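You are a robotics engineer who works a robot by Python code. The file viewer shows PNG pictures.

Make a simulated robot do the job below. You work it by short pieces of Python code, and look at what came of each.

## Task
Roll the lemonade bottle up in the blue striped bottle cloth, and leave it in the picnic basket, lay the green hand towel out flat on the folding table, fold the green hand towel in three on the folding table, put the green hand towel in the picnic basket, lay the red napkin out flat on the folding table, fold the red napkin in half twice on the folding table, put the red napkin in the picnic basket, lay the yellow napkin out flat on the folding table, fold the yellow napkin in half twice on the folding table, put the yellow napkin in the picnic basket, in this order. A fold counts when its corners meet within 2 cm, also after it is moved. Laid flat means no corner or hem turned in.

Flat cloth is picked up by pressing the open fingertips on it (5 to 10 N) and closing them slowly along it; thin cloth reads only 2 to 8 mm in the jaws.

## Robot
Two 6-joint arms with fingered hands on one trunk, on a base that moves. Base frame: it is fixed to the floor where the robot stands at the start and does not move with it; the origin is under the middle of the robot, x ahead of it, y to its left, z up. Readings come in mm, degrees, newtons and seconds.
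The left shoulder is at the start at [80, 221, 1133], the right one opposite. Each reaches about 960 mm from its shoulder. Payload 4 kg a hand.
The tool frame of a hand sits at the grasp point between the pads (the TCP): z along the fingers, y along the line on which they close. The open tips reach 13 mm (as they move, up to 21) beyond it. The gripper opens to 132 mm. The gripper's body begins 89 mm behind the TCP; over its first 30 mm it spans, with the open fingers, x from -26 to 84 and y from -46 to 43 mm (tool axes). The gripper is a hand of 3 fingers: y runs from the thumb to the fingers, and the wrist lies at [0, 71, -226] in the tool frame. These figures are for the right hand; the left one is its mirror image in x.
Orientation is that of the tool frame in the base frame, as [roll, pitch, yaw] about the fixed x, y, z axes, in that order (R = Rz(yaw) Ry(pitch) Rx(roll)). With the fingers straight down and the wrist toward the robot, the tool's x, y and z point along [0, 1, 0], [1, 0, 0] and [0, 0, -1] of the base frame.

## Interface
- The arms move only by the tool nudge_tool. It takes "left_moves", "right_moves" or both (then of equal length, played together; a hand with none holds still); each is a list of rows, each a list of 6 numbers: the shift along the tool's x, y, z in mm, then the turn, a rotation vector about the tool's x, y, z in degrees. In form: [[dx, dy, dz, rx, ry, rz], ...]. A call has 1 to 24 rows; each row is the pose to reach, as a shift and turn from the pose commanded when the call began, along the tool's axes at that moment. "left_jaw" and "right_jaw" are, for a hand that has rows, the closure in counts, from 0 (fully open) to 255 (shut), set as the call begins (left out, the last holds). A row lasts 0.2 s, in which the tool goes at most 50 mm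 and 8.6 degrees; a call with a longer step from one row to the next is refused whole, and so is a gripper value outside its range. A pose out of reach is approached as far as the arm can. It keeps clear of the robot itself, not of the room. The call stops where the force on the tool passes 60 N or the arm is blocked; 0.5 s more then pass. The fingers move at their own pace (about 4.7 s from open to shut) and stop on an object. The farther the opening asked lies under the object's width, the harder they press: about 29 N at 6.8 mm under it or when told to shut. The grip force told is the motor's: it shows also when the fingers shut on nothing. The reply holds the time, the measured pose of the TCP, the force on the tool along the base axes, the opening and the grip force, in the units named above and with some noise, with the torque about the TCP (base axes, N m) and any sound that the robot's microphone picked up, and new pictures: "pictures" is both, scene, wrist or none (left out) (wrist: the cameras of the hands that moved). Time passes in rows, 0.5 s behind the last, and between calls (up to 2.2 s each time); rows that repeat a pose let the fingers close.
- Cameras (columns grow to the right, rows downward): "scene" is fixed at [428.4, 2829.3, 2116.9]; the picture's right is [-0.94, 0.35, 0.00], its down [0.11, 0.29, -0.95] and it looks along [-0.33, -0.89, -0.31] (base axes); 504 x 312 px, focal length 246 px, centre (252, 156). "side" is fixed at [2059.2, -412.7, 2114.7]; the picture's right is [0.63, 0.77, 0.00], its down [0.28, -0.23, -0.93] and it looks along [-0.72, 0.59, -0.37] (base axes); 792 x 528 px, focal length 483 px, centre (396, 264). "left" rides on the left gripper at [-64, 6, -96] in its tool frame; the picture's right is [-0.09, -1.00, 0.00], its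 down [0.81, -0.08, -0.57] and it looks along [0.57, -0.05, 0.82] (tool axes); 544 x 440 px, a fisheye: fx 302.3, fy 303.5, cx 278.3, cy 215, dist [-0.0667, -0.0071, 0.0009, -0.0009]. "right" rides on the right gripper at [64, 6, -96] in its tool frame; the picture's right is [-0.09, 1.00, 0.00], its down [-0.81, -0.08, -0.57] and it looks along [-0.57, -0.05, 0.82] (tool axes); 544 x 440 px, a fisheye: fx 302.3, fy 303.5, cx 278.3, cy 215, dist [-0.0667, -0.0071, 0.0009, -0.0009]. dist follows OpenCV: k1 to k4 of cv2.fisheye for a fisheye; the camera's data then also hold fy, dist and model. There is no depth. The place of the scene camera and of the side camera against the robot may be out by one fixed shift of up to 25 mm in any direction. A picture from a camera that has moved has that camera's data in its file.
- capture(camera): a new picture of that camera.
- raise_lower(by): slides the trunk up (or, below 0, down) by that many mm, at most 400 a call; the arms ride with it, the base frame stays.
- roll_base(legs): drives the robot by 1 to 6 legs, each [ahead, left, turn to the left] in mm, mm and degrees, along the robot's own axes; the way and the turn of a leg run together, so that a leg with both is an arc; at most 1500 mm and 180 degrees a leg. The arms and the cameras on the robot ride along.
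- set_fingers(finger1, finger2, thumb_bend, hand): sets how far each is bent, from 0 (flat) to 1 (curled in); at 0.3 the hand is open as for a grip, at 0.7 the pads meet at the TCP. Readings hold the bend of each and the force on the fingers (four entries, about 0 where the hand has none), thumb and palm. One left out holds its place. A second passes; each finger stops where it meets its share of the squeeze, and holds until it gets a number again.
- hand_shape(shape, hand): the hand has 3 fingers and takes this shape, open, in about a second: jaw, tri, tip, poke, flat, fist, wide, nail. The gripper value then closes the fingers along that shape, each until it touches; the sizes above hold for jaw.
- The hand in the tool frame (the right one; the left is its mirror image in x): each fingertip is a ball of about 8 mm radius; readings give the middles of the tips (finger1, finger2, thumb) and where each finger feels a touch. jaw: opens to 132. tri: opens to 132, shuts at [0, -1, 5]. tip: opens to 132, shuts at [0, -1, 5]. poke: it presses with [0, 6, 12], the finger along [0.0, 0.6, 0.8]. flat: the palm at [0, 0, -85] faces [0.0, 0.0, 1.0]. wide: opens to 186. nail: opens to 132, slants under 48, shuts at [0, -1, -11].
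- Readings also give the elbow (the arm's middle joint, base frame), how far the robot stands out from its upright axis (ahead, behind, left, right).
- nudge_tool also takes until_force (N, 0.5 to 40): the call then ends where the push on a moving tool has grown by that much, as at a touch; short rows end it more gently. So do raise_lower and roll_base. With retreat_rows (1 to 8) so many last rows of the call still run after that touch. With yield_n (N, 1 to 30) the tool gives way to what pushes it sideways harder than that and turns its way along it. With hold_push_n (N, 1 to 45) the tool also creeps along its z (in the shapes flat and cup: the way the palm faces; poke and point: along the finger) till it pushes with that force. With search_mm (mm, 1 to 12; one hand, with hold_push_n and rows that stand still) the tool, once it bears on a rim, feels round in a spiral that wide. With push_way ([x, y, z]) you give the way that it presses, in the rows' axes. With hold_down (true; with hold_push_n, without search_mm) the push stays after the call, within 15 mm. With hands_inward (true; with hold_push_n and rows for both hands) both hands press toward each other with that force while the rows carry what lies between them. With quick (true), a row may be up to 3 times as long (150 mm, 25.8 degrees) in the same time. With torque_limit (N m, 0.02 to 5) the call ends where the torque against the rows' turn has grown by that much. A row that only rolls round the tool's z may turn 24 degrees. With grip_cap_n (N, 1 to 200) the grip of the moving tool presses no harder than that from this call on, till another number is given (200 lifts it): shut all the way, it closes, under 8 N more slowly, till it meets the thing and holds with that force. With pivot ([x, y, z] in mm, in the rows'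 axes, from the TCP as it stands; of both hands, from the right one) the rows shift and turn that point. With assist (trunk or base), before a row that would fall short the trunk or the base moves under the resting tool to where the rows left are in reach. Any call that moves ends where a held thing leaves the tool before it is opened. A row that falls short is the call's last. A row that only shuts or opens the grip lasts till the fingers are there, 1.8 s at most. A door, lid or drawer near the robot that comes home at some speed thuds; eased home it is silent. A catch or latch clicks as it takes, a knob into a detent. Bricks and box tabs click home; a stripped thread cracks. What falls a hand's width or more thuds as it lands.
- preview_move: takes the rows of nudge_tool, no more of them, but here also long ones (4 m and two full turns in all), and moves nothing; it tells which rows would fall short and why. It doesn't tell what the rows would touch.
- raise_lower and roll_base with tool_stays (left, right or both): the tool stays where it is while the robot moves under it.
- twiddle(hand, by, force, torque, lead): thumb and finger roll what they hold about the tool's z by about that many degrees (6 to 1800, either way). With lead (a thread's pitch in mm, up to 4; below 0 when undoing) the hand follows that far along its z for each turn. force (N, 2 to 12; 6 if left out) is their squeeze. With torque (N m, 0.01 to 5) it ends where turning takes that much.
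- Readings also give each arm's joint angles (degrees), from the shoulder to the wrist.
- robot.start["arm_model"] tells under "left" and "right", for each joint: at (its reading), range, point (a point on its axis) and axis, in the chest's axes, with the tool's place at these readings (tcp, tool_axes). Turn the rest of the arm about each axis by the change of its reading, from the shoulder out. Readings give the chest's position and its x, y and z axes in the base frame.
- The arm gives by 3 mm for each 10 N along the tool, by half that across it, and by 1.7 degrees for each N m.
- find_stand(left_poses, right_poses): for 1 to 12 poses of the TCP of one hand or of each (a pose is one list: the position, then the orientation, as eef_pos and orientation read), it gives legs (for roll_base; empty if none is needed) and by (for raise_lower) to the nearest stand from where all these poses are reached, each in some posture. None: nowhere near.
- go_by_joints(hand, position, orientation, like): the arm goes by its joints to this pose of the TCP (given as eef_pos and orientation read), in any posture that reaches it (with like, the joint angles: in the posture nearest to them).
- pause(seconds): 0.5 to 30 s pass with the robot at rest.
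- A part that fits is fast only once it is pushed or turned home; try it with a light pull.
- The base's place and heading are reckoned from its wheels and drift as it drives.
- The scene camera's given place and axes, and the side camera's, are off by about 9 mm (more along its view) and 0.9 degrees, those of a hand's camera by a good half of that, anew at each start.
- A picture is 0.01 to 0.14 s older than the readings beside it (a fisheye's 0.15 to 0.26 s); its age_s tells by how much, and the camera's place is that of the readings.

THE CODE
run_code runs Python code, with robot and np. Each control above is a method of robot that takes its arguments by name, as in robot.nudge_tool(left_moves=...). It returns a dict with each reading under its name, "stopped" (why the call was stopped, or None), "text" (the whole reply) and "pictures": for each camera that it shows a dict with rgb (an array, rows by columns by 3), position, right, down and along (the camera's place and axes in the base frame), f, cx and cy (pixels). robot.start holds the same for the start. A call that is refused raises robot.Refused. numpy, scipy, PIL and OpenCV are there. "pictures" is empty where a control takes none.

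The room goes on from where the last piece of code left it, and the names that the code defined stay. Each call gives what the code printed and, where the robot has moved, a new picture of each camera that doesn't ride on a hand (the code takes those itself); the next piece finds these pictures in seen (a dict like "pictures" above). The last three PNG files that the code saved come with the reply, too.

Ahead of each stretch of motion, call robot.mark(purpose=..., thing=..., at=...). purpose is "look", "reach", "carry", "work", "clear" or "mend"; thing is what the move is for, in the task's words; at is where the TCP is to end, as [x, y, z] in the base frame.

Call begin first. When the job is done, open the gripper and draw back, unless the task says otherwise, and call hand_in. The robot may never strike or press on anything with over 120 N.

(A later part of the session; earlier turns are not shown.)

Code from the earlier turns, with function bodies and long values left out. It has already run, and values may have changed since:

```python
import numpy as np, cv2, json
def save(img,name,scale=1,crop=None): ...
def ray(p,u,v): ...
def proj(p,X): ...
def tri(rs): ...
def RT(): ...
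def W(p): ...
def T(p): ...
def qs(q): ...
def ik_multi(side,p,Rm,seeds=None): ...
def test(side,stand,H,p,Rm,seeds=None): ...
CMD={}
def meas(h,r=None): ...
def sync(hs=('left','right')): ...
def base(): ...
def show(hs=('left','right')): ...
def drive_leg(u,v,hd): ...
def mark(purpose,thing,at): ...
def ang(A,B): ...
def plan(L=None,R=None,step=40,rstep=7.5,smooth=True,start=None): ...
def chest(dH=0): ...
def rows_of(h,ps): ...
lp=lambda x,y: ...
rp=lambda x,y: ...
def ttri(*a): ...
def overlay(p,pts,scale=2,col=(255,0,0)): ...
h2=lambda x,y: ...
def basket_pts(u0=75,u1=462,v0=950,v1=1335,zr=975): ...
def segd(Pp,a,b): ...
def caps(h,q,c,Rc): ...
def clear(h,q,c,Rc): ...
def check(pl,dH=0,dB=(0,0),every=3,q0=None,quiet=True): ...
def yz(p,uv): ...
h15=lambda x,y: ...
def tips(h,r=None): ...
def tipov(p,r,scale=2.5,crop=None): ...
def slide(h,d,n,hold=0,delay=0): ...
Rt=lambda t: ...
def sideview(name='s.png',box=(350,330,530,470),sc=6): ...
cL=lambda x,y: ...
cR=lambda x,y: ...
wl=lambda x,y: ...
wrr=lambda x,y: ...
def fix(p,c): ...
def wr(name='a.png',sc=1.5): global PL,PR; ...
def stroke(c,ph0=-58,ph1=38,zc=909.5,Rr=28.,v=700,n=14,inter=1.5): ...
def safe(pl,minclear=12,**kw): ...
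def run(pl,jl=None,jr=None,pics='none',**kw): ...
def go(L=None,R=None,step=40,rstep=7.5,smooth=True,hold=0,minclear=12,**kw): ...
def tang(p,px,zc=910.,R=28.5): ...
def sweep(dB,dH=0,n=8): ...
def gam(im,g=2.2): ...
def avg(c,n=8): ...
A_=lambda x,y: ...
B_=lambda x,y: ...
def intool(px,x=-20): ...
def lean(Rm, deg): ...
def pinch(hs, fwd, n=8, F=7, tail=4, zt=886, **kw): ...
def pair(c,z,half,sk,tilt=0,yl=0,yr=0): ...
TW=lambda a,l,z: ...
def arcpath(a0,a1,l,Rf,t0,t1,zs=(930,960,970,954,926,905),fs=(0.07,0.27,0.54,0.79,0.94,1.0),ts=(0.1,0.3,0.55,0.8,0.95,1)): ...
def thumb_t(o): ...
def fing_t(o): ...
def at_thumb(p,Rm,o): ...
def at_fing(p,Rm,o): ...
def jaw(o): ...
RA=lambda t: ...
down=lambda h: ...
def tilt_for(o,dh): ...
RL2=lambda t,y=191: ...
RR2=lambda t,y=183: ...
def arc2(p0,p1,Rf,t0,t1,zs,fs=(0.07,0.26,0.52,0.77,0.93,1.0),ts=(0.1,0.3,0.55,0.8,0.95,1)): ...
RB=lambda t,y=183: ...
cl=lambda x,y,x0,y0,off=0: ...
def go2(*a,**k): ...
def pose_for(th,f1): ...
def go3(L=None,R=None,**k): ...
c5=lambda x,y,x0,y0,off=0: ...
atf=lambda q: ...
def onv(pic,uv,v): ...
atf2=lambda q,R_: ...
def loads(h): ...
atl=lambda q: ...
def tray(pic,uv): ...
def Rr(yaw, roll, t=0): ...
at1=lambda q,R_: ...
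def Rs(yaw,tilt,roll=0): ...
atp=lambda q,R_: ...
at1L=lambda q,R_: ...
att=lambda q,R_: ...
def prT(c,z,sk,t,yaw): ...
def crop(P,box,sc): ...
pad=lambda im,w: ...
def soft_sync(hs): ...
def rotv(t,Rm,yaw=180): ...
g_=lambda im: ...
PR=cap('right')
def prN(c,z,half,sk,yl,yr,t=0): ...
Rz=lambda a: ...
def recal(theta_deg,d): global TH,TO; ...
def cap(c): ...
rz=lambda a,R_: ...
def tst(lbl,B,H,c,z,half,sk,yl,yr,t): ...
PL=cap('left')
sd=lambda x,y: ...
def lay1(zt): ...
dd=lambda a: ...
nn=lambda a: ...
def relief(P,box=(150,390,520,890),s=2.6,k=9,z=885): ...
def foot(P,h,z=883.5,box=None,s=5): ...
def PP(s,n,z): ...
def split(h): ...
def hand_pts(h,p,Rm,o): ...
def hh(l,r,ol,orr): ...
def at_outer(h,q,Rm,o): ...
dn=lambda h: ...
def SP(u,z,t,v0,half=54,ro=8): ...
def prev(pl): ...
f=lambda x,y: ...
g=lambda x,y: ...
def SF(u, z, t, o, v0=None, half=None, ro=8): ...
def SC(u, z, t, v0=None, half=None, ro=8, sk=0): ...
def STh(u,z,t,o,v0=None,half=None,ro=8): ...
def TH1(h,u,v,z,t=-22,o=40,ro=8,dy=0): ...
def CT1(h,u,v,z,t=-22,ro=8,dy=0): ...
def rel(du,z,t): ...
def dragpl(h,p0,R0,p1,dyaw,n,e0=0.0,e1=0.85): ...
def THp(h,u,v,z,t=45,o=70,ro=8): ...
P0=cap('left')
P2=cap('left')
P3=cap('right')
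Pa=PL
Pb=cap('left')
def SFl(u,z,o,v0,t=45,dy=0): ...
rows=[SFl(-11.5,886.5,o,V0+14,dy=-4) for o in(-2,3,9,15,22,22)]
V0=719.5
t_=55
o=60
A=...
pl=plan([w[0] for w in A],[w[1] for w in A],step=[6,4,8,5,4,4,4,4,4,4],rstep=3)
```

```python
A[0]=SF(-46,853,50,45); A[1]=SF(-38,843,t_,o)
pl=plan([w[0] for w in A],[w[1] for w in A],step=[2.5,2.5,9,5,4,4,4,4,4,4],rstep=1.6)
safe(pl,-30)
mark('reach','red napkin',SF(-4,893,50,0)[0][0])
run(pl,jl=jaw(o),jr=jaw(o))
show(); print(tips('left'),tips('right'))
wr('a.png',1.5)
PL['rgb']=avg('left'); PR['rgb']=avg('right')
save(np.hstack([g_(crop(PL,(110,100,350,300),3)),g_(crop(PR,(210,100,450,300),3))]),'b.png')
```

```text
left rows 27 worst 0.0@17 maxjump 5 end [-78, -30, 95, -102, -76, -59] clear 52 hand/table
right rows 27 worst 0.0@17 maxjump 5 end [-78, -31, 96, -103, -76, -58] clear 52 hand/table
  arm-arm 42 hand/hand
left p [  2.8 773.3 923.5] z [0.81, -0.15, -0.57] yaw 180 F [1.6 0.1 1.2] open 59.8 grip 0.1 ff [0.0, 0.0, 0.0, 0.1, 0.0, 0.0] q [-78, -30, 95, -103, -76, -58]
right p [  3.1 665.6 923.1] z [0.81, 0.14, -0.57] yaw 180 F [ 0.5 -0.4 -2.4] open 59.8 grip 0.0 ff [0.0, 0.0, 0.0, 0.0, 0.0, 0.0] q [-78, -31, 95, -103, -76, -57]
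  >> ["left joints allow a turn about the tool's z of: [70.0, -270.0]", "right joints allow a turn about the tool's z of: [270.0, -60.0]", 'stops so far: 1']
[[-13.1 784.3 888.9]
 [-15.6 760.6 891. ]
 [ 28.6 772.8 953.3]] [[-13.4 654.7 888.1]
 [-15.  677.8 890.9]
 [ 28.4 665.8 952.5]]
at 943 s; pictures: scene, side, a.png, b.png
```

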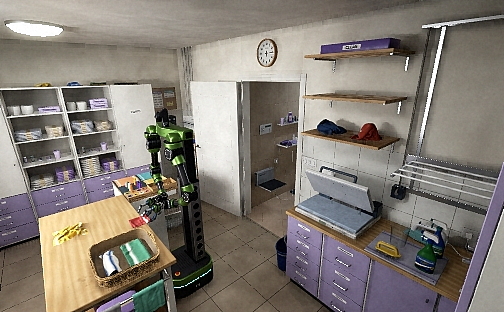

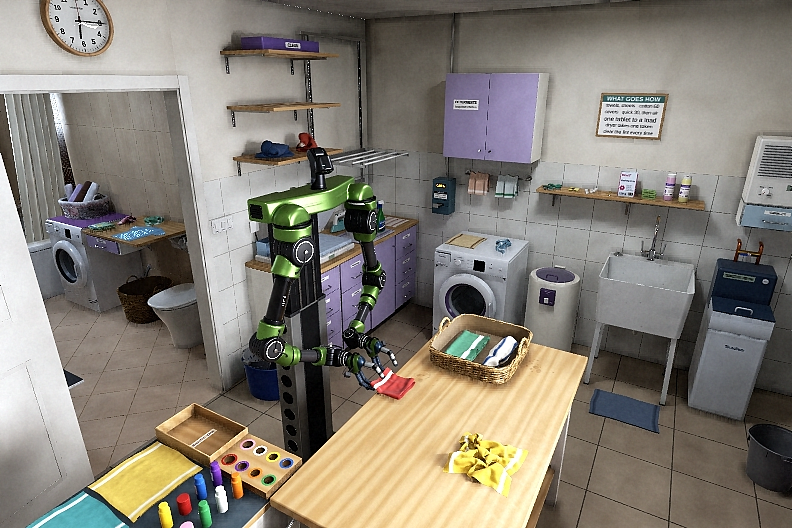

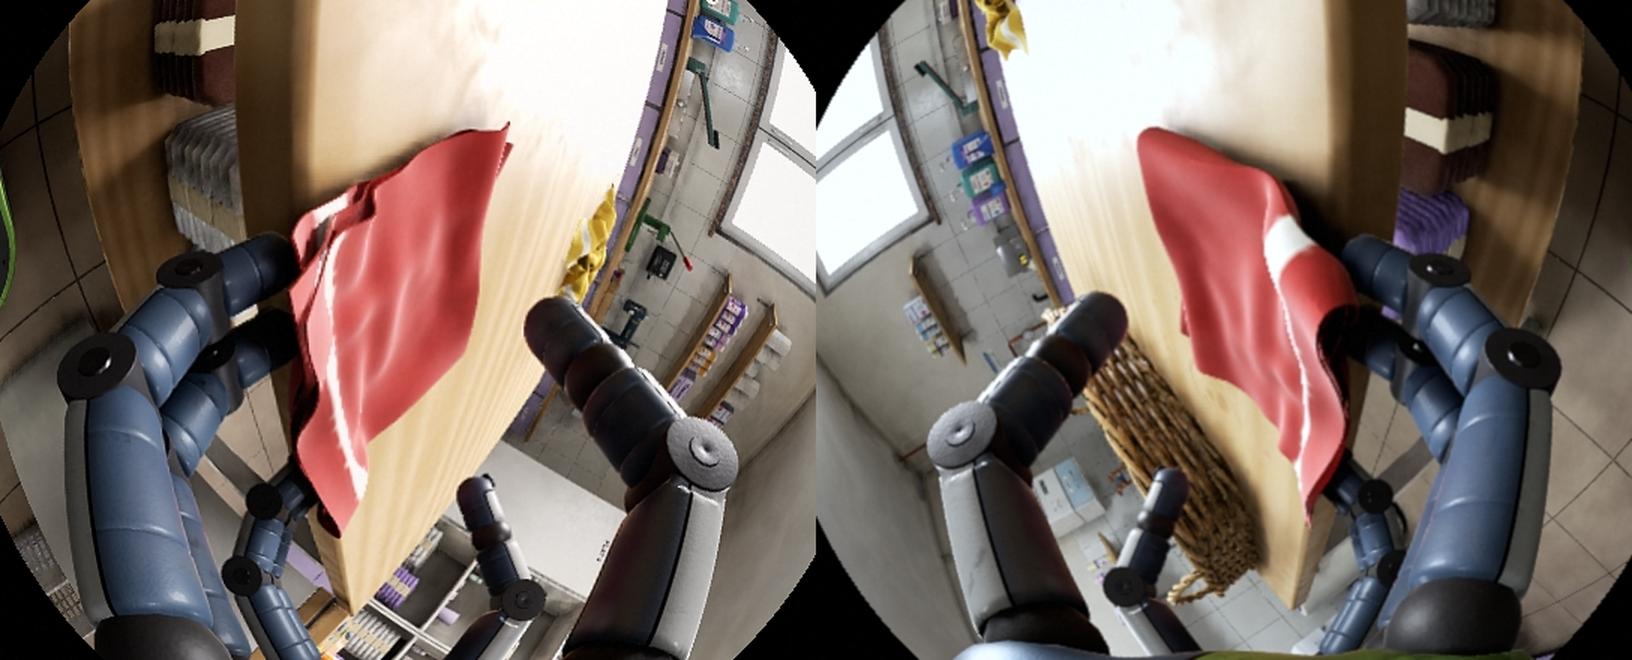

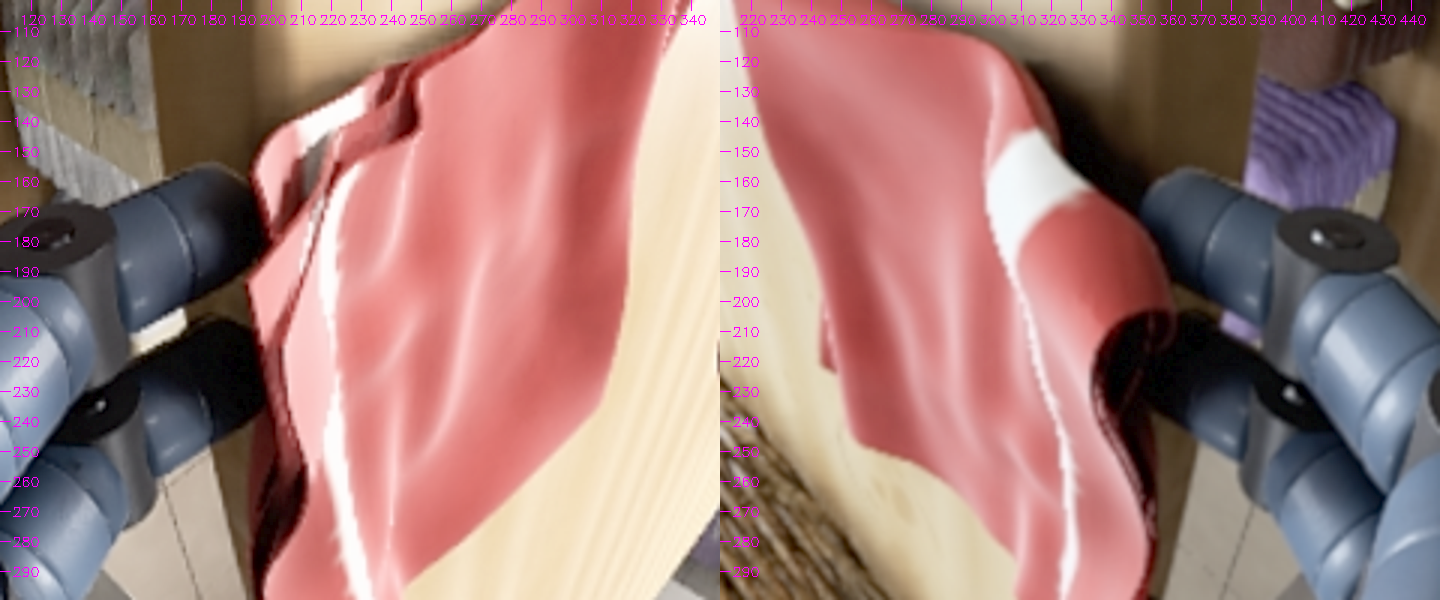

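```python
A=[SF(u,z,t_,o) for u,z in[(-24,886),(-35,874),(-39,858),(-32,843),(-10,842),(-9.5,850),(-9.6,860),(-10.5,875),(-10.5,890),(-9,902)]]
pl=plan([w[0] for w in A],[w[1] for w in A],step=[7,9,9,8,8,5,4,5,5,5],rstep=3)
safe(pl,-30)
mark('mend','red napkin',SF(-9,902,55,60)[0][0])
run(pl)
show(); print(tips('left'),tips('right'))
wr('a.png',1.5)
PL['rgb']=avg('left'); PR['rgb']=avg('right')
save(np.hstack([g_(crop(PL,(110,100,350,300),3)),g_(crop(PR,(210,100,450,300),3))]),'b.png')
```

```text
left rows 23 worst 0.0@10 maxjump 4 end [-76, -30, 98, -103, -74, -60] clear 53 hand/table
right rows 23 worst 0.0@10 maxjump 4 end [-75, -32, 98, -103, -73, -59] clear 53 hand/table
  arm-arm 42 hand/hand
left p [  8.2 773.3 933.6] z [0.81, -0.15, -0.57] yaw 180 F [ 1.7 -0.3  1.3] open 59.8 grip 0.0 ff [0.0, 0.0, 0.0, 0.0, 0.0, 0.0] q [-76, -30, 98, -103, -74, -59]
right p [  8.4 665.7 933.9] z [0.81, 0.14, -0.57] yaw 180 F [ 0.4 -1.1 -2.1] open 59.8 grip 0.0 ff [0.0, 0.0, 0.0, 0.0, 0.0, 0.0] q [-76, -32, 98, -104, -74, -59]
  >> ["left joints allow a turn about the tool's z of: [70.0, -270.0]", "right joints allow a turn about the tool's z of: [270.0, -60.0]", 'stops so far: 1']
[[ -7.7 784.3 899. ]
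 [-10.2 760.6 901.1]
 [ 34.  772.8 963.4]] [[ -8.  654.7 898.9]
 [ -9.6 677.9 901.7]
 [ 33.8 665.9 963.3]]
at 948 s; pictures: scene, side, a.png, b.png
```

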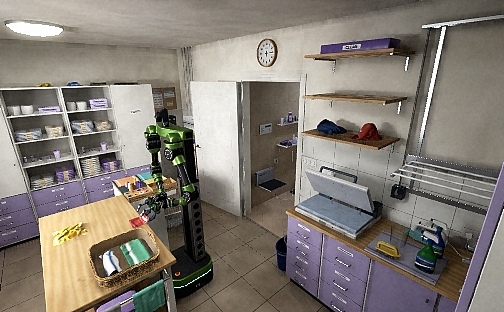

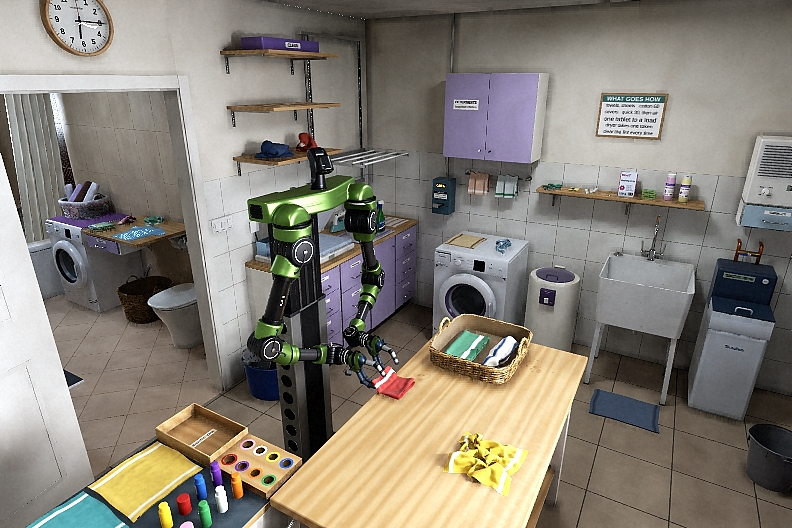

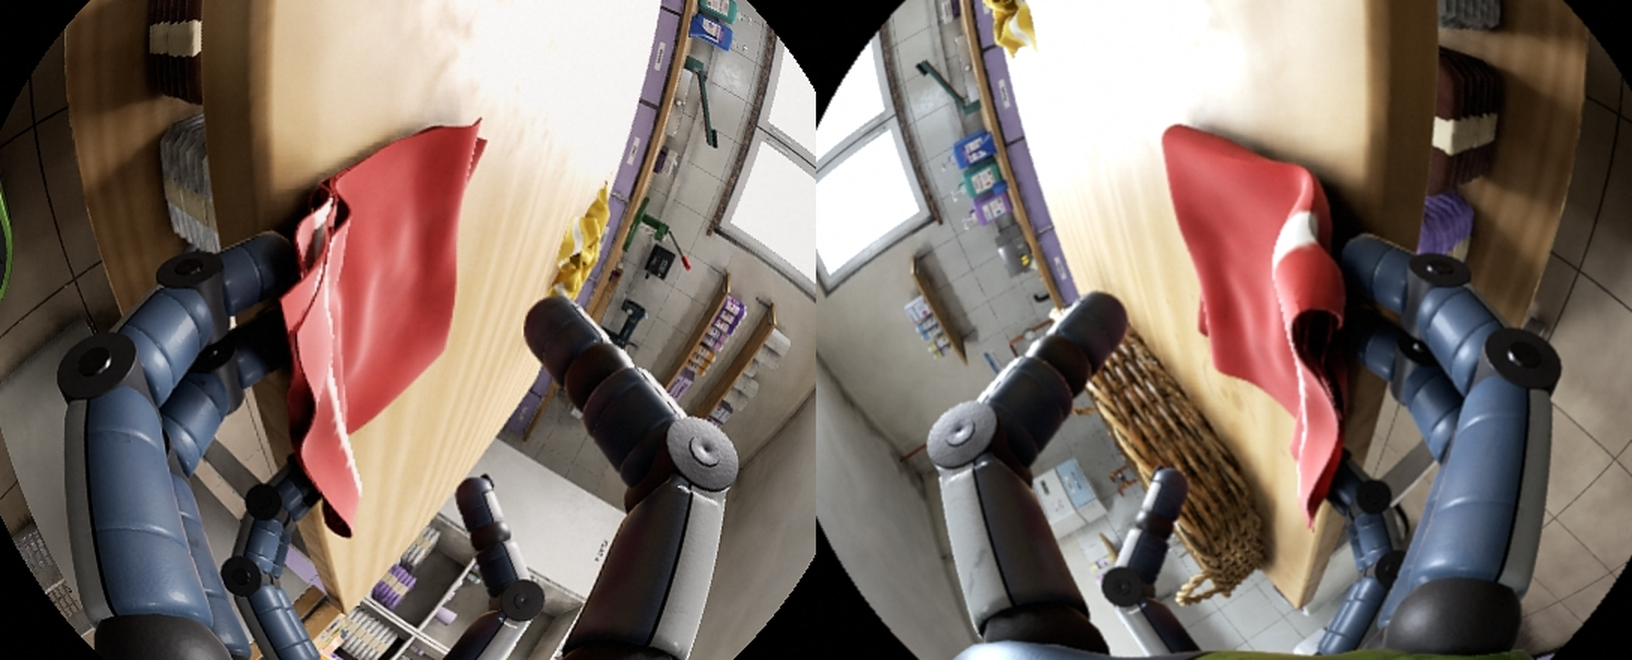

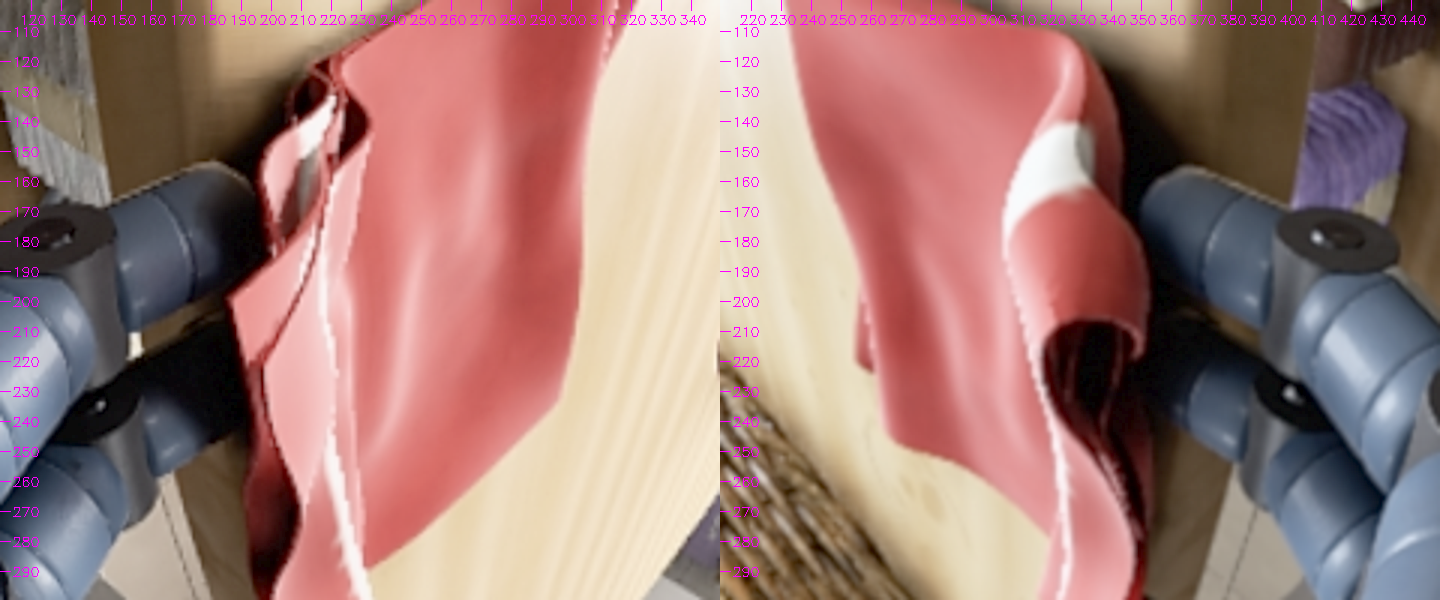

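```python
def uzview(P,v0,v1,a0=-62,a1=-25,s=25):
    # columns: angle of the ray in the u-z plane; rows: slope along v
    o_=T(P['position']); ang_=np.radians(np.arange(a0,a1,1/s)); vv=np.linspace(v0,v1,90)
    Aa,Vv=np.meshgrid(ang_,vv)
    pts=np.stack([o_[0]+110*np.cos(Aa),o_[1]+Vv,o_[2]+110*np.sin(Aa)],-1)
    uv=proj(P,W(pts)).astype(np.float32)
    im=np.ascontiguousarray(g_(cv2.remap(P['rgb'],uv[...,0],uv[...,1],cv2.INTER_CUBIC)))
    for a in range(a0,a1,2):
        x=int((a-a0)*s); cv2.line(im,(x,0),(x,12),(255,0,255),1); cv2.putText(im,str(a),(x-12,26),0,0.42,(255,0,255),1)
    cv2.putText(im,str(np.round(o_,1)),(600,80),0,0.5,(0,255,0),1)
    return im
save(np.vstack([uzview(P0,-30,0),uzview(P2,-30,0),uzview(Pa,-30,0),uzview(Pb,-30,0),uzview(P3,0,30),uzview(PL,-30,0,-85,-48)]),'a.png')
```

```text
at 948 s; pictures: a.png
```

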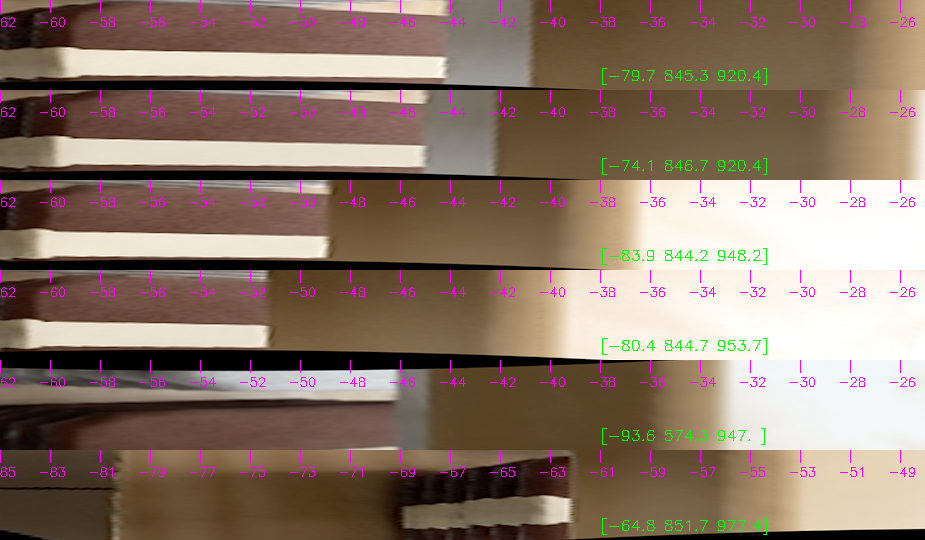

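```python
t_=61
A=[SF(-24,890,56,62),SF(-37,874,58,64),SF(-42,852,60,66),SF(-32,833,t_,66),SF(0,831.5,t_,66),SF(20,832,t_,66)]
pl=plan([w[0] for w in A],[w[1] for w in A],step=[8,10,11,11,11,8],rstep=3)
safe(pl,-30); prev(pl)
mark('mend','red napkin',A[-1][0][0])
run(pl,jl=jaw(66),jr=jaw(66))
show(); print(tips('left'),tips('right'))
wr('a.png',1.5)
PL['rgb']=avg('left'); PR['rgb']=avg('right')
save(np.hstack([g_(crop(PL,(130,130,370,330),3)),g_(crop(PR,(190,130,430,330),3))]),'b.png')
```

```text
left rows 14 worst 0.0@3 maxjump 5 end [-69, -21, 74, -116, -76, -43] clear 25 hand/table
right rows 14 worst 0.0@2 maxjump 5 end [-67, -22, 75, -117, -75, -42] clear 25 hand/table
  arm-arm 42 hand/hand
every row is in reach
left fingertips at the last pose, as now bent (base frame): [[663.0, 751.0, 831.0], [670.0, 728.0, 834.0], [700.0, 754.0, 900.0]]
right fingertips at the last pose, as now bent (base frame): [[715.0, 633.0, 832.0], [703.0, 654.0, 834.0], [742.0, 657.0, 901.0]]
left p [ 35.  773.2 867.9] z [0.86, -0.14, -0.48] yaw 180 F [ 1.7 -0.5  1.7] open 65.2 grip 0.0 ff [0.0, 0.1, 0.0, 0.0, 0.0, 0.0] q [-69, -21, 74, -116, -76, -43]
right p [ 35.7 665.6 868.4] z [0.87, 0.14, -0.47] yaw 180 F [ 0.2 -0.2 -1.8] open 65.5 grip 0.0 ff [0.0, 0.0, 0.0, 0.1, 0.0, 0.1] q [-67, -22, 74, -118, -76, -42]
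  >> ["left joints allow a turn about the tool's z of: [50.0, -250.0]", "right joints allow a turn about the tool's z of: [250.0, -50.0]", 'stops so far: 1']
[[ 20.6 784.5 829.4]
 [ 17.7 760.8 831. ]
 [ 59.2 772.8 902.2]] [[ 21.8 654.7 828.8]
 [ 19.2 679.2 831.3]
 [ 58.8 666.4 902.9]]
at 951 s; pictures: scene, side, a.png, b.png
```

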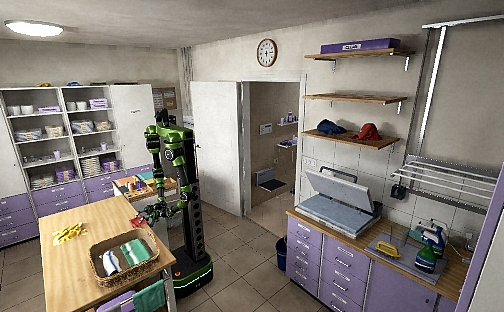

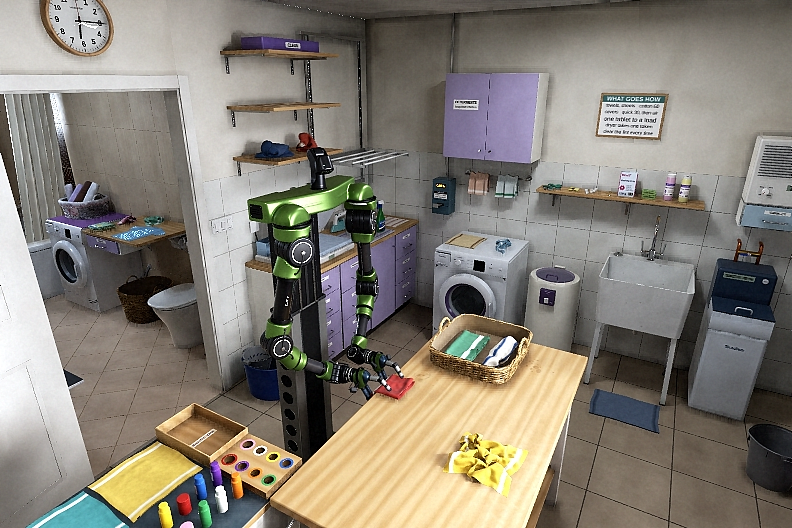

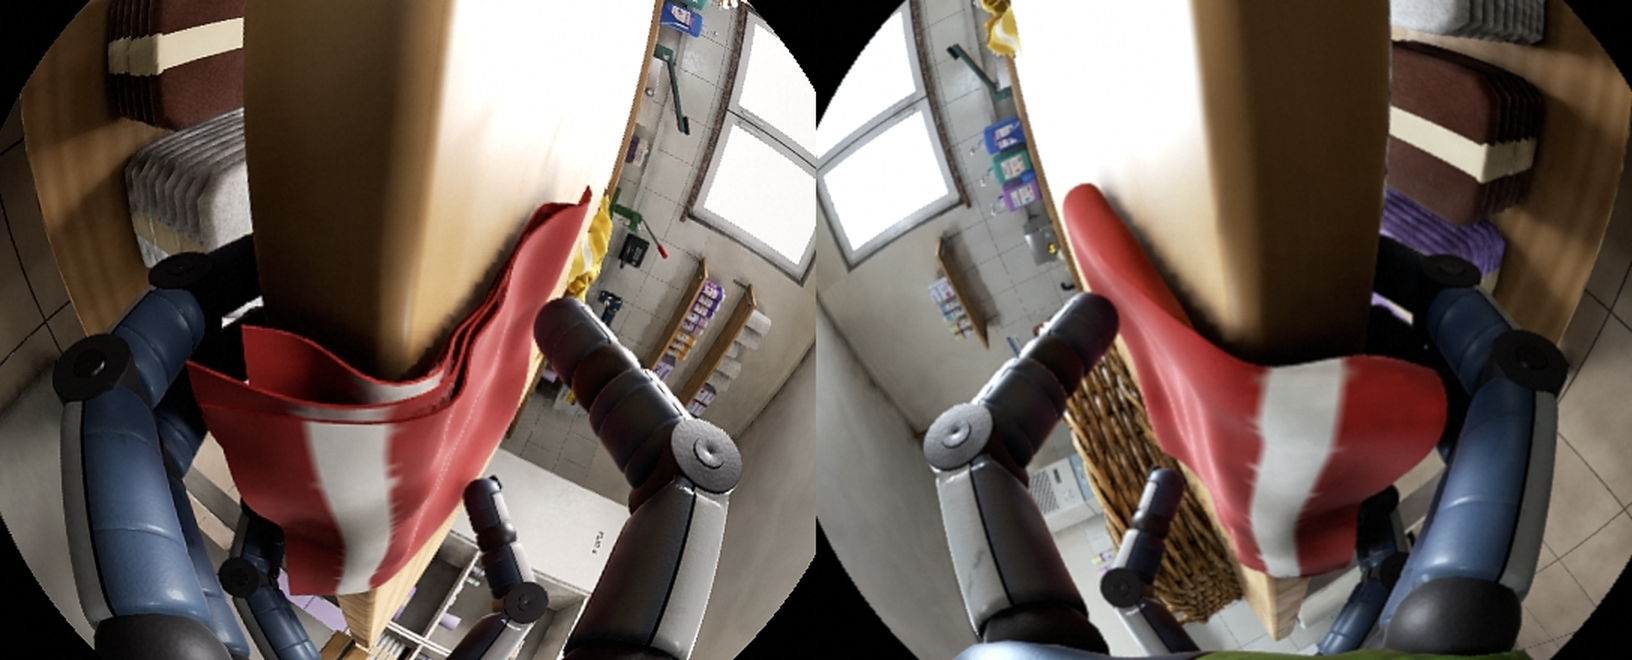

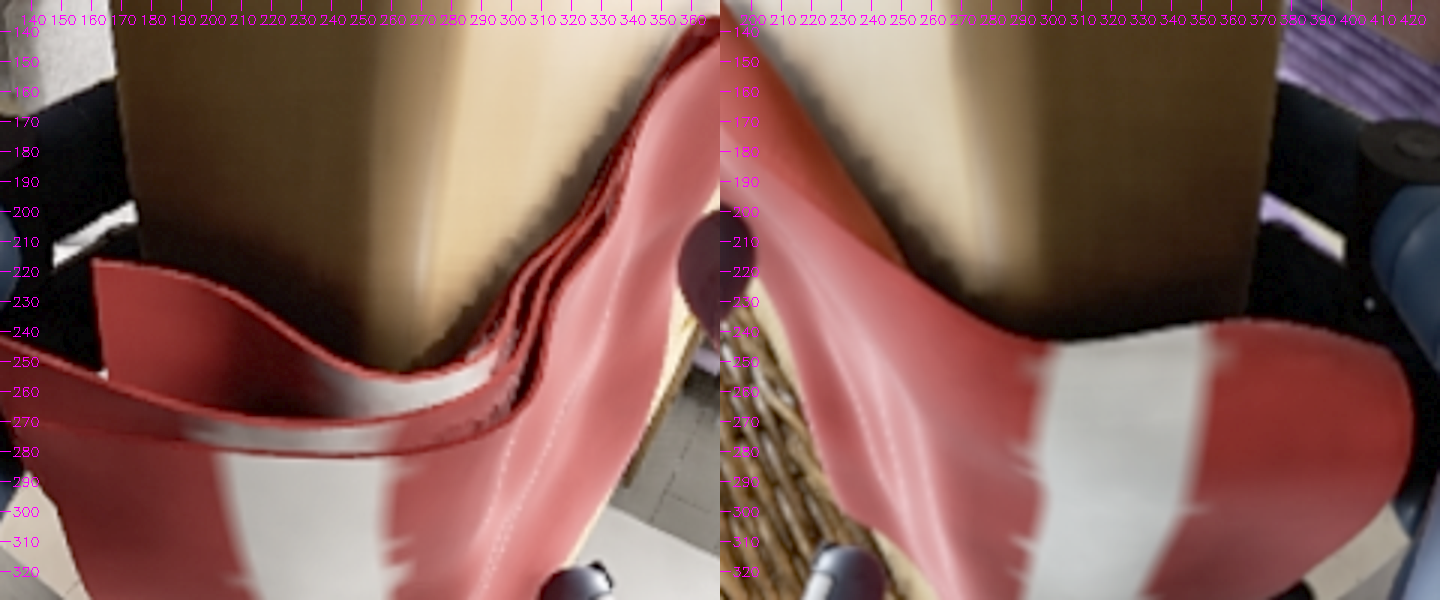

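```python
rows=[SF(u,z,t_,o_) for u,z,o_ in[(22,833,62),(24,834.5,57),(25,835.5,52),(25,835.5,50),(25,834.8,50)]]
pl={'left':[r[0] for r in rows],'right':[r[1] for r in rows]}
mark('reach','red napkin',rows[-1][0][0])
run(safe(pl,-30),jl=jaw(50),jr=jaw(50))
show(); print(tips('left'),tips('right'))
```

```text
left rows 5 worst 0.0@2 maxjump 1 end [-68, -21, 73, -117, -76, -42] clear 22 hand/table
right rows 5 worst 0.0@2 maxjump 1 end [-67, -22, 74, -118, -75, -41] clear 22 hand/table
  arm-arm 42 hand/hand
left p [ 35.7 773.2 863.9] z [0.86, -0.14, -0.48] yaw 180 F [ 1.6 -0.   1.4] open 51.0 grip 0.0 ff [0.0, 0.0, 0.0, 0.0, 0.0, 0.0] q [-68, -21, 73, -117, -76, -42]
right p [ 36.8 666.  865.4] z [0.87, 0.14, -0.47] yaw 180 F [-1.  -0.6  1.6] open 43.0 grip 0.7 ff [0.0, 0.8, 0.1, 0.1, 0.0, 0.1] q [-67, -22, 73, -118, -76, -41]
  >> ["left joints allow a turn about the tool's z of: [50.0, -250.0]", "right joints allow a turn about the tool's z of: [250.0, -50.0]", 'stops so far: 1']
[[ 25.2 784.7 831.7]
 [ 22.1 761.  833.4]
 [ 56.5 772.7 893.3]] [[ 28.7 654.8 837.5]
 [ 25.5 678.7 838.1]
 [ 54.1 666.4 890.6]]
at 953 s; pictures: scene, side
```

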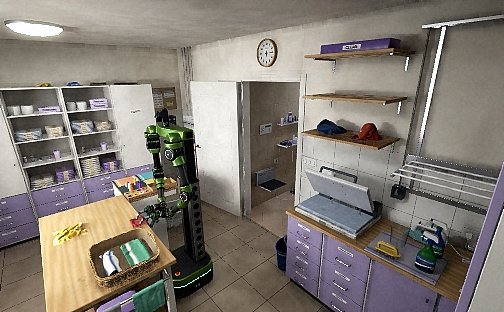

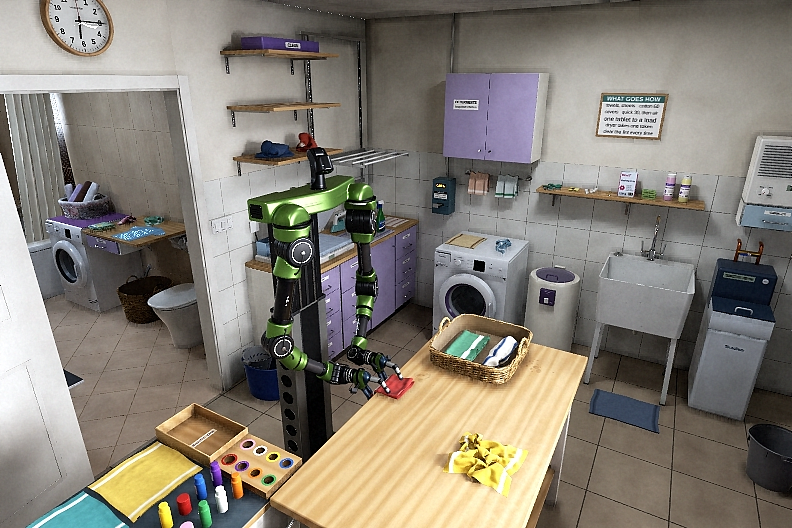

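```python
p,Rm=CMD['left']
run({'left':[(p+[2,0,0.3],Rm)]*3},jl=jaw(46))
show(); print(tips('left'),tips('right'))
```

```text
left p [ 37.6 773.4 864.1] z [0.87, -0.14, -0.48] yaw 180 F [ 1.  -0.2  3.2] open 47.0 grip 0.1 ff [0.0, 0.0, 0.0, 0.0, 0.1, 0.0] q [-68, -20, 73, -117, -75, -42]
right p [ 36.8 666.  865. ] z [0.87, 0.14, -0.47] yaw 180 F [-0.3 -1.   1.4] open 43.1 grip 0.9 ff [0.0, 0.0, 0.1, 0.2, 0.1, 0.0] q [-67, -22, 73, -118, -76, -41]
  >> ["left joints allow a turn about the tool's z of: [50.0, -250.0]", 'stops so far: 1']
[[ 27.2 784.6 833.8]
 [ 26.1 760.  835. ]
 [ 56.6 773.1 891.5]] [[ 28.3 655.8 836.3]
 [ 25.5 677.9 837.6]
 [ 55.  666.3 889.6]]
at 954 s; pictures: scene, side
```

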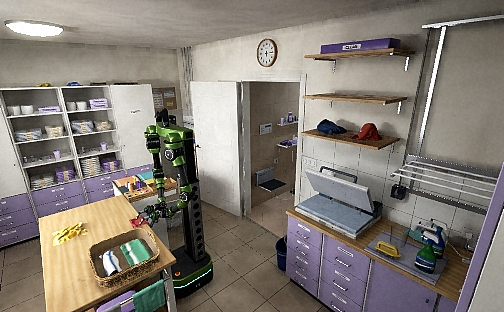

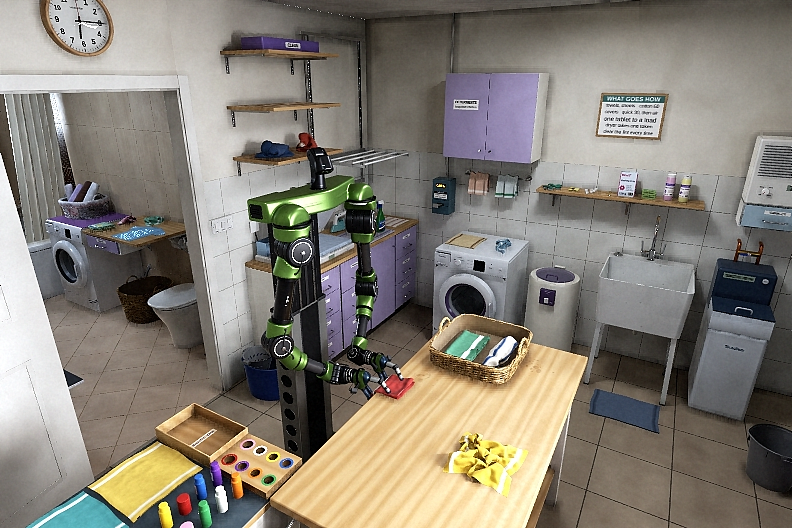

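```python
mark('work','red napkin',CMD['left'][0]+[-36,0,0])
p,Rm=CMD['left']; CMD['left']=(p,Rm)
pl={'left':[(p+[-3*(i+1),0,-0.7],Rm) for i in range(8)],'right':slide('right',(-24,0,0),8)}
run(safe(pl,-30))
show(); print(tips('left'),tips('right'))
wr('a.png',1.5)
PL['rgb']=avg('left'); PR['rgb']=avg('right')
save(np.hstack([g_(crop(PL,(110,110,350,310),3)),g_(crop(PR,(210,110,450,310),3))]),'b.png')
```

```text
left rows 8 worst 0.0@0 maxjump 1 end [-76, -21, 73, -111, -82, -45] clear 23 hand/table
right rows 8 worst 0.0@6 maxjump 1 end [-76, -23, 74, -111, -82, -44] clear 25 hand/table
  arm-arm 42 hand/hand
STOPPED stopped in row 3 (right hand): the held thing left the tool; the commanded pose is now the measured one
left p [ 31.1 773.  863.6] z [0.86, -0.14, -0.48] yaw 180 F [ 2.4 -0.3  4. ] open 47.4 grip 0.0 ff [0.0, 0.0, 0.1, 0.0, 0.0, 0.0] q [-70, -21, 73, -116, -77, -42]
right p [ 29.9 665.8 864.1] z [0.87, 0.14, -0.47] yaw 180 F [ 1.4 -0.8 -1.9] open 51.4 grip 0.0 ff [0.1, 0.0, 0.1, 0.0, 0.0, 0.1] q [-70, -22, 73, -116, -78, -42]
  >> ["left joints allow a turn about the tool's z of: [50.0, -250.0]", "right joints allow a turn about the tool's z of: [250.0, -50.0]", 'stops so far: 1', 'stopped in row 3 (right hand): the held thing left the tool; the commanded pose is now the measured one']
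Traceback (most recent call last):
  File "code377", line 4, in <module>
    run(safe(pl,-30))
    ~~~^^^^^^^^^^^^^^
  File "code32", line 27, in run
    show(); raise RuntimeError('call ended early')
            ^^^^^^^^^^^^^^^^^^^^^^^^^^^^^^^^^^^^^^
RuntimeError: call ended early
at 956 s; pictures: scene, side
```

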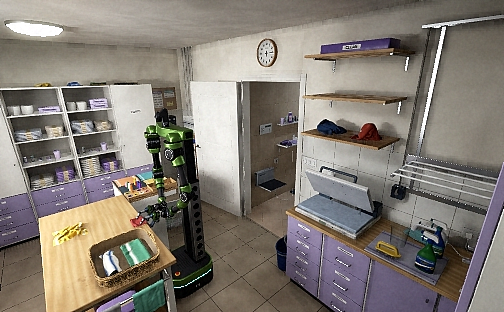

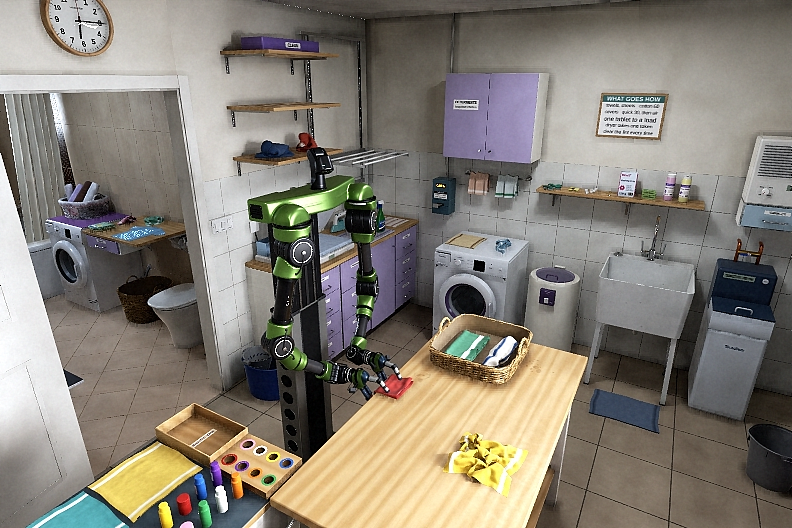

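```python
print(tips('left'),tips('right'))
pL,RL=CMD['left']; pR,RR=CMD['right']
pl={'left':[(pL+[0,0,-0.3],RL)]*2+[(pL+[-3*(i+1),0,-0.3],RL) for i in range(6)],'right':[(pR+[0,0,-1.5],RR),(pR+[0,0,-3],RR)]+[(pR+[-2.8*(i+1),0,-3],RR) for i in range(6)]}
try: run(safe(pl,-30))
except RuntimeError as e: print(e)
show(); print(tips('left'),tips('right'))
wr('a.png',1.5)
PL['rgb']=avg('left'); PR['rgb']=avg('right')
save(np.hstack([g_(crop(PL,(110,110,350,310),3)),g_(crop(PR,(210,110,450,310),3))]),'b.png')
```

```text
[[ 20.7 784.2 833.3]
 [ 19.5 759.6 834.5]
 [ 50.2 772.8 890.9]] [[ 20.3 654.9 831.6]
 [ 17.3 678.5 833.6]
 [ 49.9 666.4 893.2]]
left rows 8 worst 0.0@3 maxjump 1 end [-77, -21, 73, -111, -82, -44] clear 25 hand/table
right rows 8 worst 0.0@0 maxjump 1 end [-76, -22, 72, -112, -82, -43] clear 25 hand/table
  arm-arm 44 hand/hand
left p [ 13.4 772.2 864.1] z [0.87, -0.14, -0.48] yaw 180 F [2.7 0.2 5.3] open 46.6 grip 0.2 ff [0.1, 0.0, 0.0, 0.1, 0.0, 0.1] q [-77, -21, 73, -111, -82, -44]
right p [ 13.1 666.  861.7] z [0.87, 0.14, -0.47] yaw 180 F [ 1.6 -1.2  0.5] open 50.6 grip 0.1 ff [0.1, 0.0, 0.0, 0.1, 0.0, 0.0] q [-76, -22, 72, -112, -83, -43]
  >> ["left joints allow a turn about the tool's z of: [60.0, -240.0]", "right joints allow a turn about the tool's z of: [240.0, -60.0]", 'stops so far: 1']
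[[  3.1 783.4 833.8]
 [  1.9 758.8 835. ]
 [ 32.6 771.6 889.9]] [[  3.6 655.  829.2]
 [  0.6 678.7 831.1]
 [ 33.  666.5 890.9]]
at 958 s; pictures: scene, side, a.png, b.png
```

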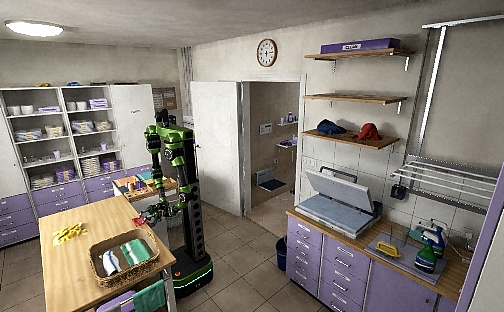

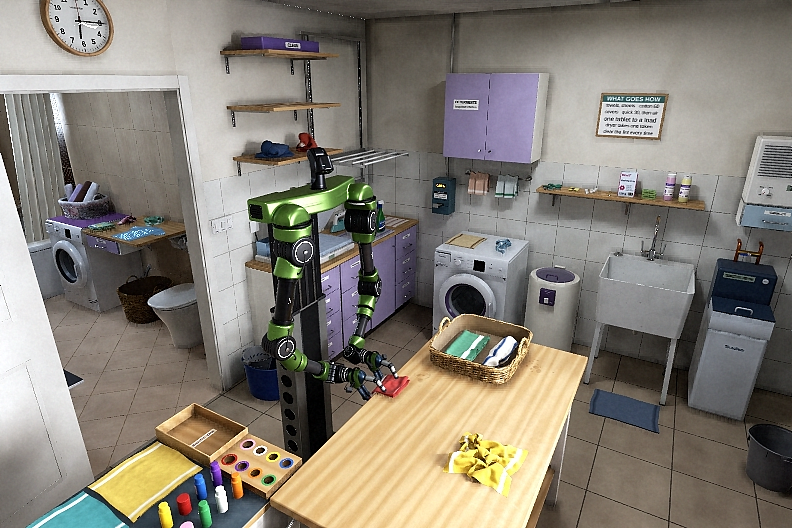

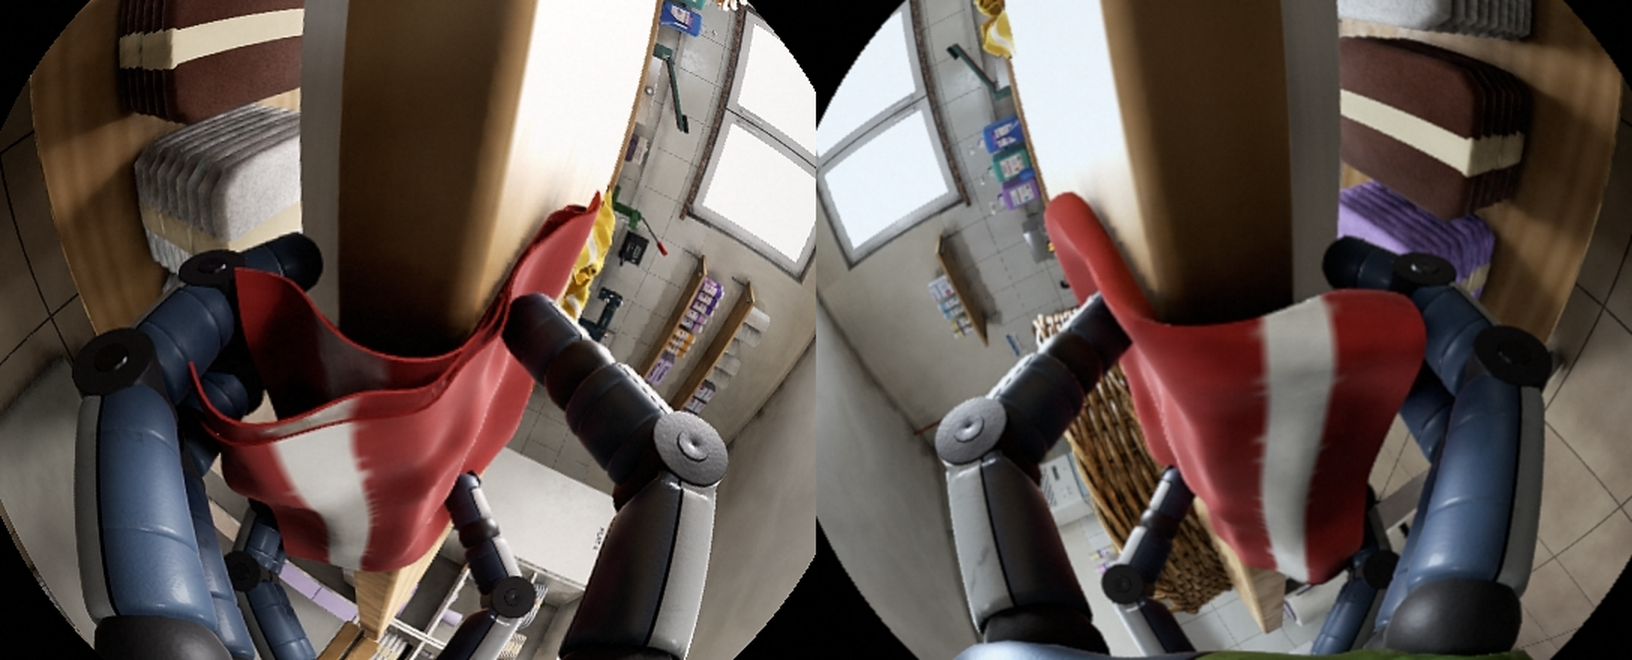

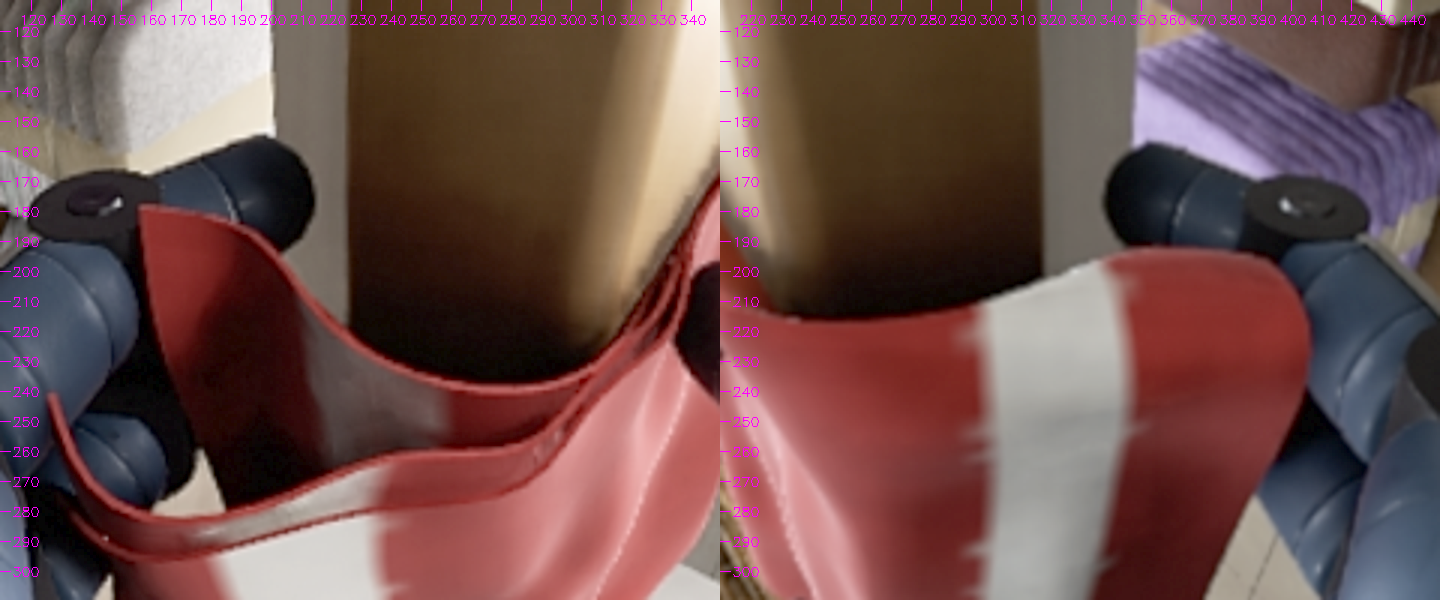

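```python
def SFb(u,z,t): return [SF(u,z,t,47)[0],SF(u,z,t,51)[1]]
A=[SFb(0,839,61),SFb(-9.5,841,61),SFb(-14,851,60),SFb(-22,864,57),SFb(-27,878,54)]
A[0][1]=SF(0,835.5,61,51)[1]; A[1][1]=SF(-9.5,838.5,61,51)[1]
pl=plan([w[0] for w in A],[w[1] for w in A],step=[3,4,5,5,5],rstep=2)
mark('reach','red napkin',SF(-27,880,50,0)[0][0])
try: run(safe(pl,-30))
except RuntimeError as e: print(e)
show(); print(tips('left'),tips('right'))
wr('a.png',1.5)
PL['rgb']=avg('left'); PR['rgb']=avg('right')
save(np.hstack([g_(crop(PL,(110,110,350,310),3)),g_(crop(PR,(210,110,450,310),3))]),'b.png')
```

```text
left rows 13 worst 0.0@5 maxjump 2 end [-84, -29, 92, -99, -81, -57] clear 43 hand/table
right rows 13 worst 0.0@1 maxjump 2 end [-83, -30, 93, -100, -81, -57] clear 42 hand/table
  arm-arm 42 hand/hand
left p [-13.3 772.7 906.1] z [0.8, -0.14, -0.58] yaw -180 F [1.5 0.1 0.8] open 45.8 grip 0.1 ff [0.1, 0.0, 0.0, 0.0, 0.1, 0.0] q [-85, -29, 92, -99, -82, -57]
right p [-11.8 666.  907.8] z [0.8, 0.14, -0.58] yaw -180 F [ 0.3 -0.8 -2.4] open 50.3 grip 0.0 ff [0.0, 0.0, 0.0, 0.0, 0.1, 0.0] q [-84, -30, 93, -100, -81, -57]
  >> ["left joints allow a turn about the tool's z of: [70.0, -260.0]", "right joints allow a turn about the tool's z of: [260.0, -70.0]", 'stops so far: 1']
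[[-27.3 783.9 877.3]
 [-28.3 759.3 878.6]
 [  8.8 772.1 929.4]] [[-25.4 655.  876.8]
 [-28.2 678.6 879. ]
 [ 11.1 666.8 932.7]]
at 961 s; pictures: scene, side, a.png, b.png
```

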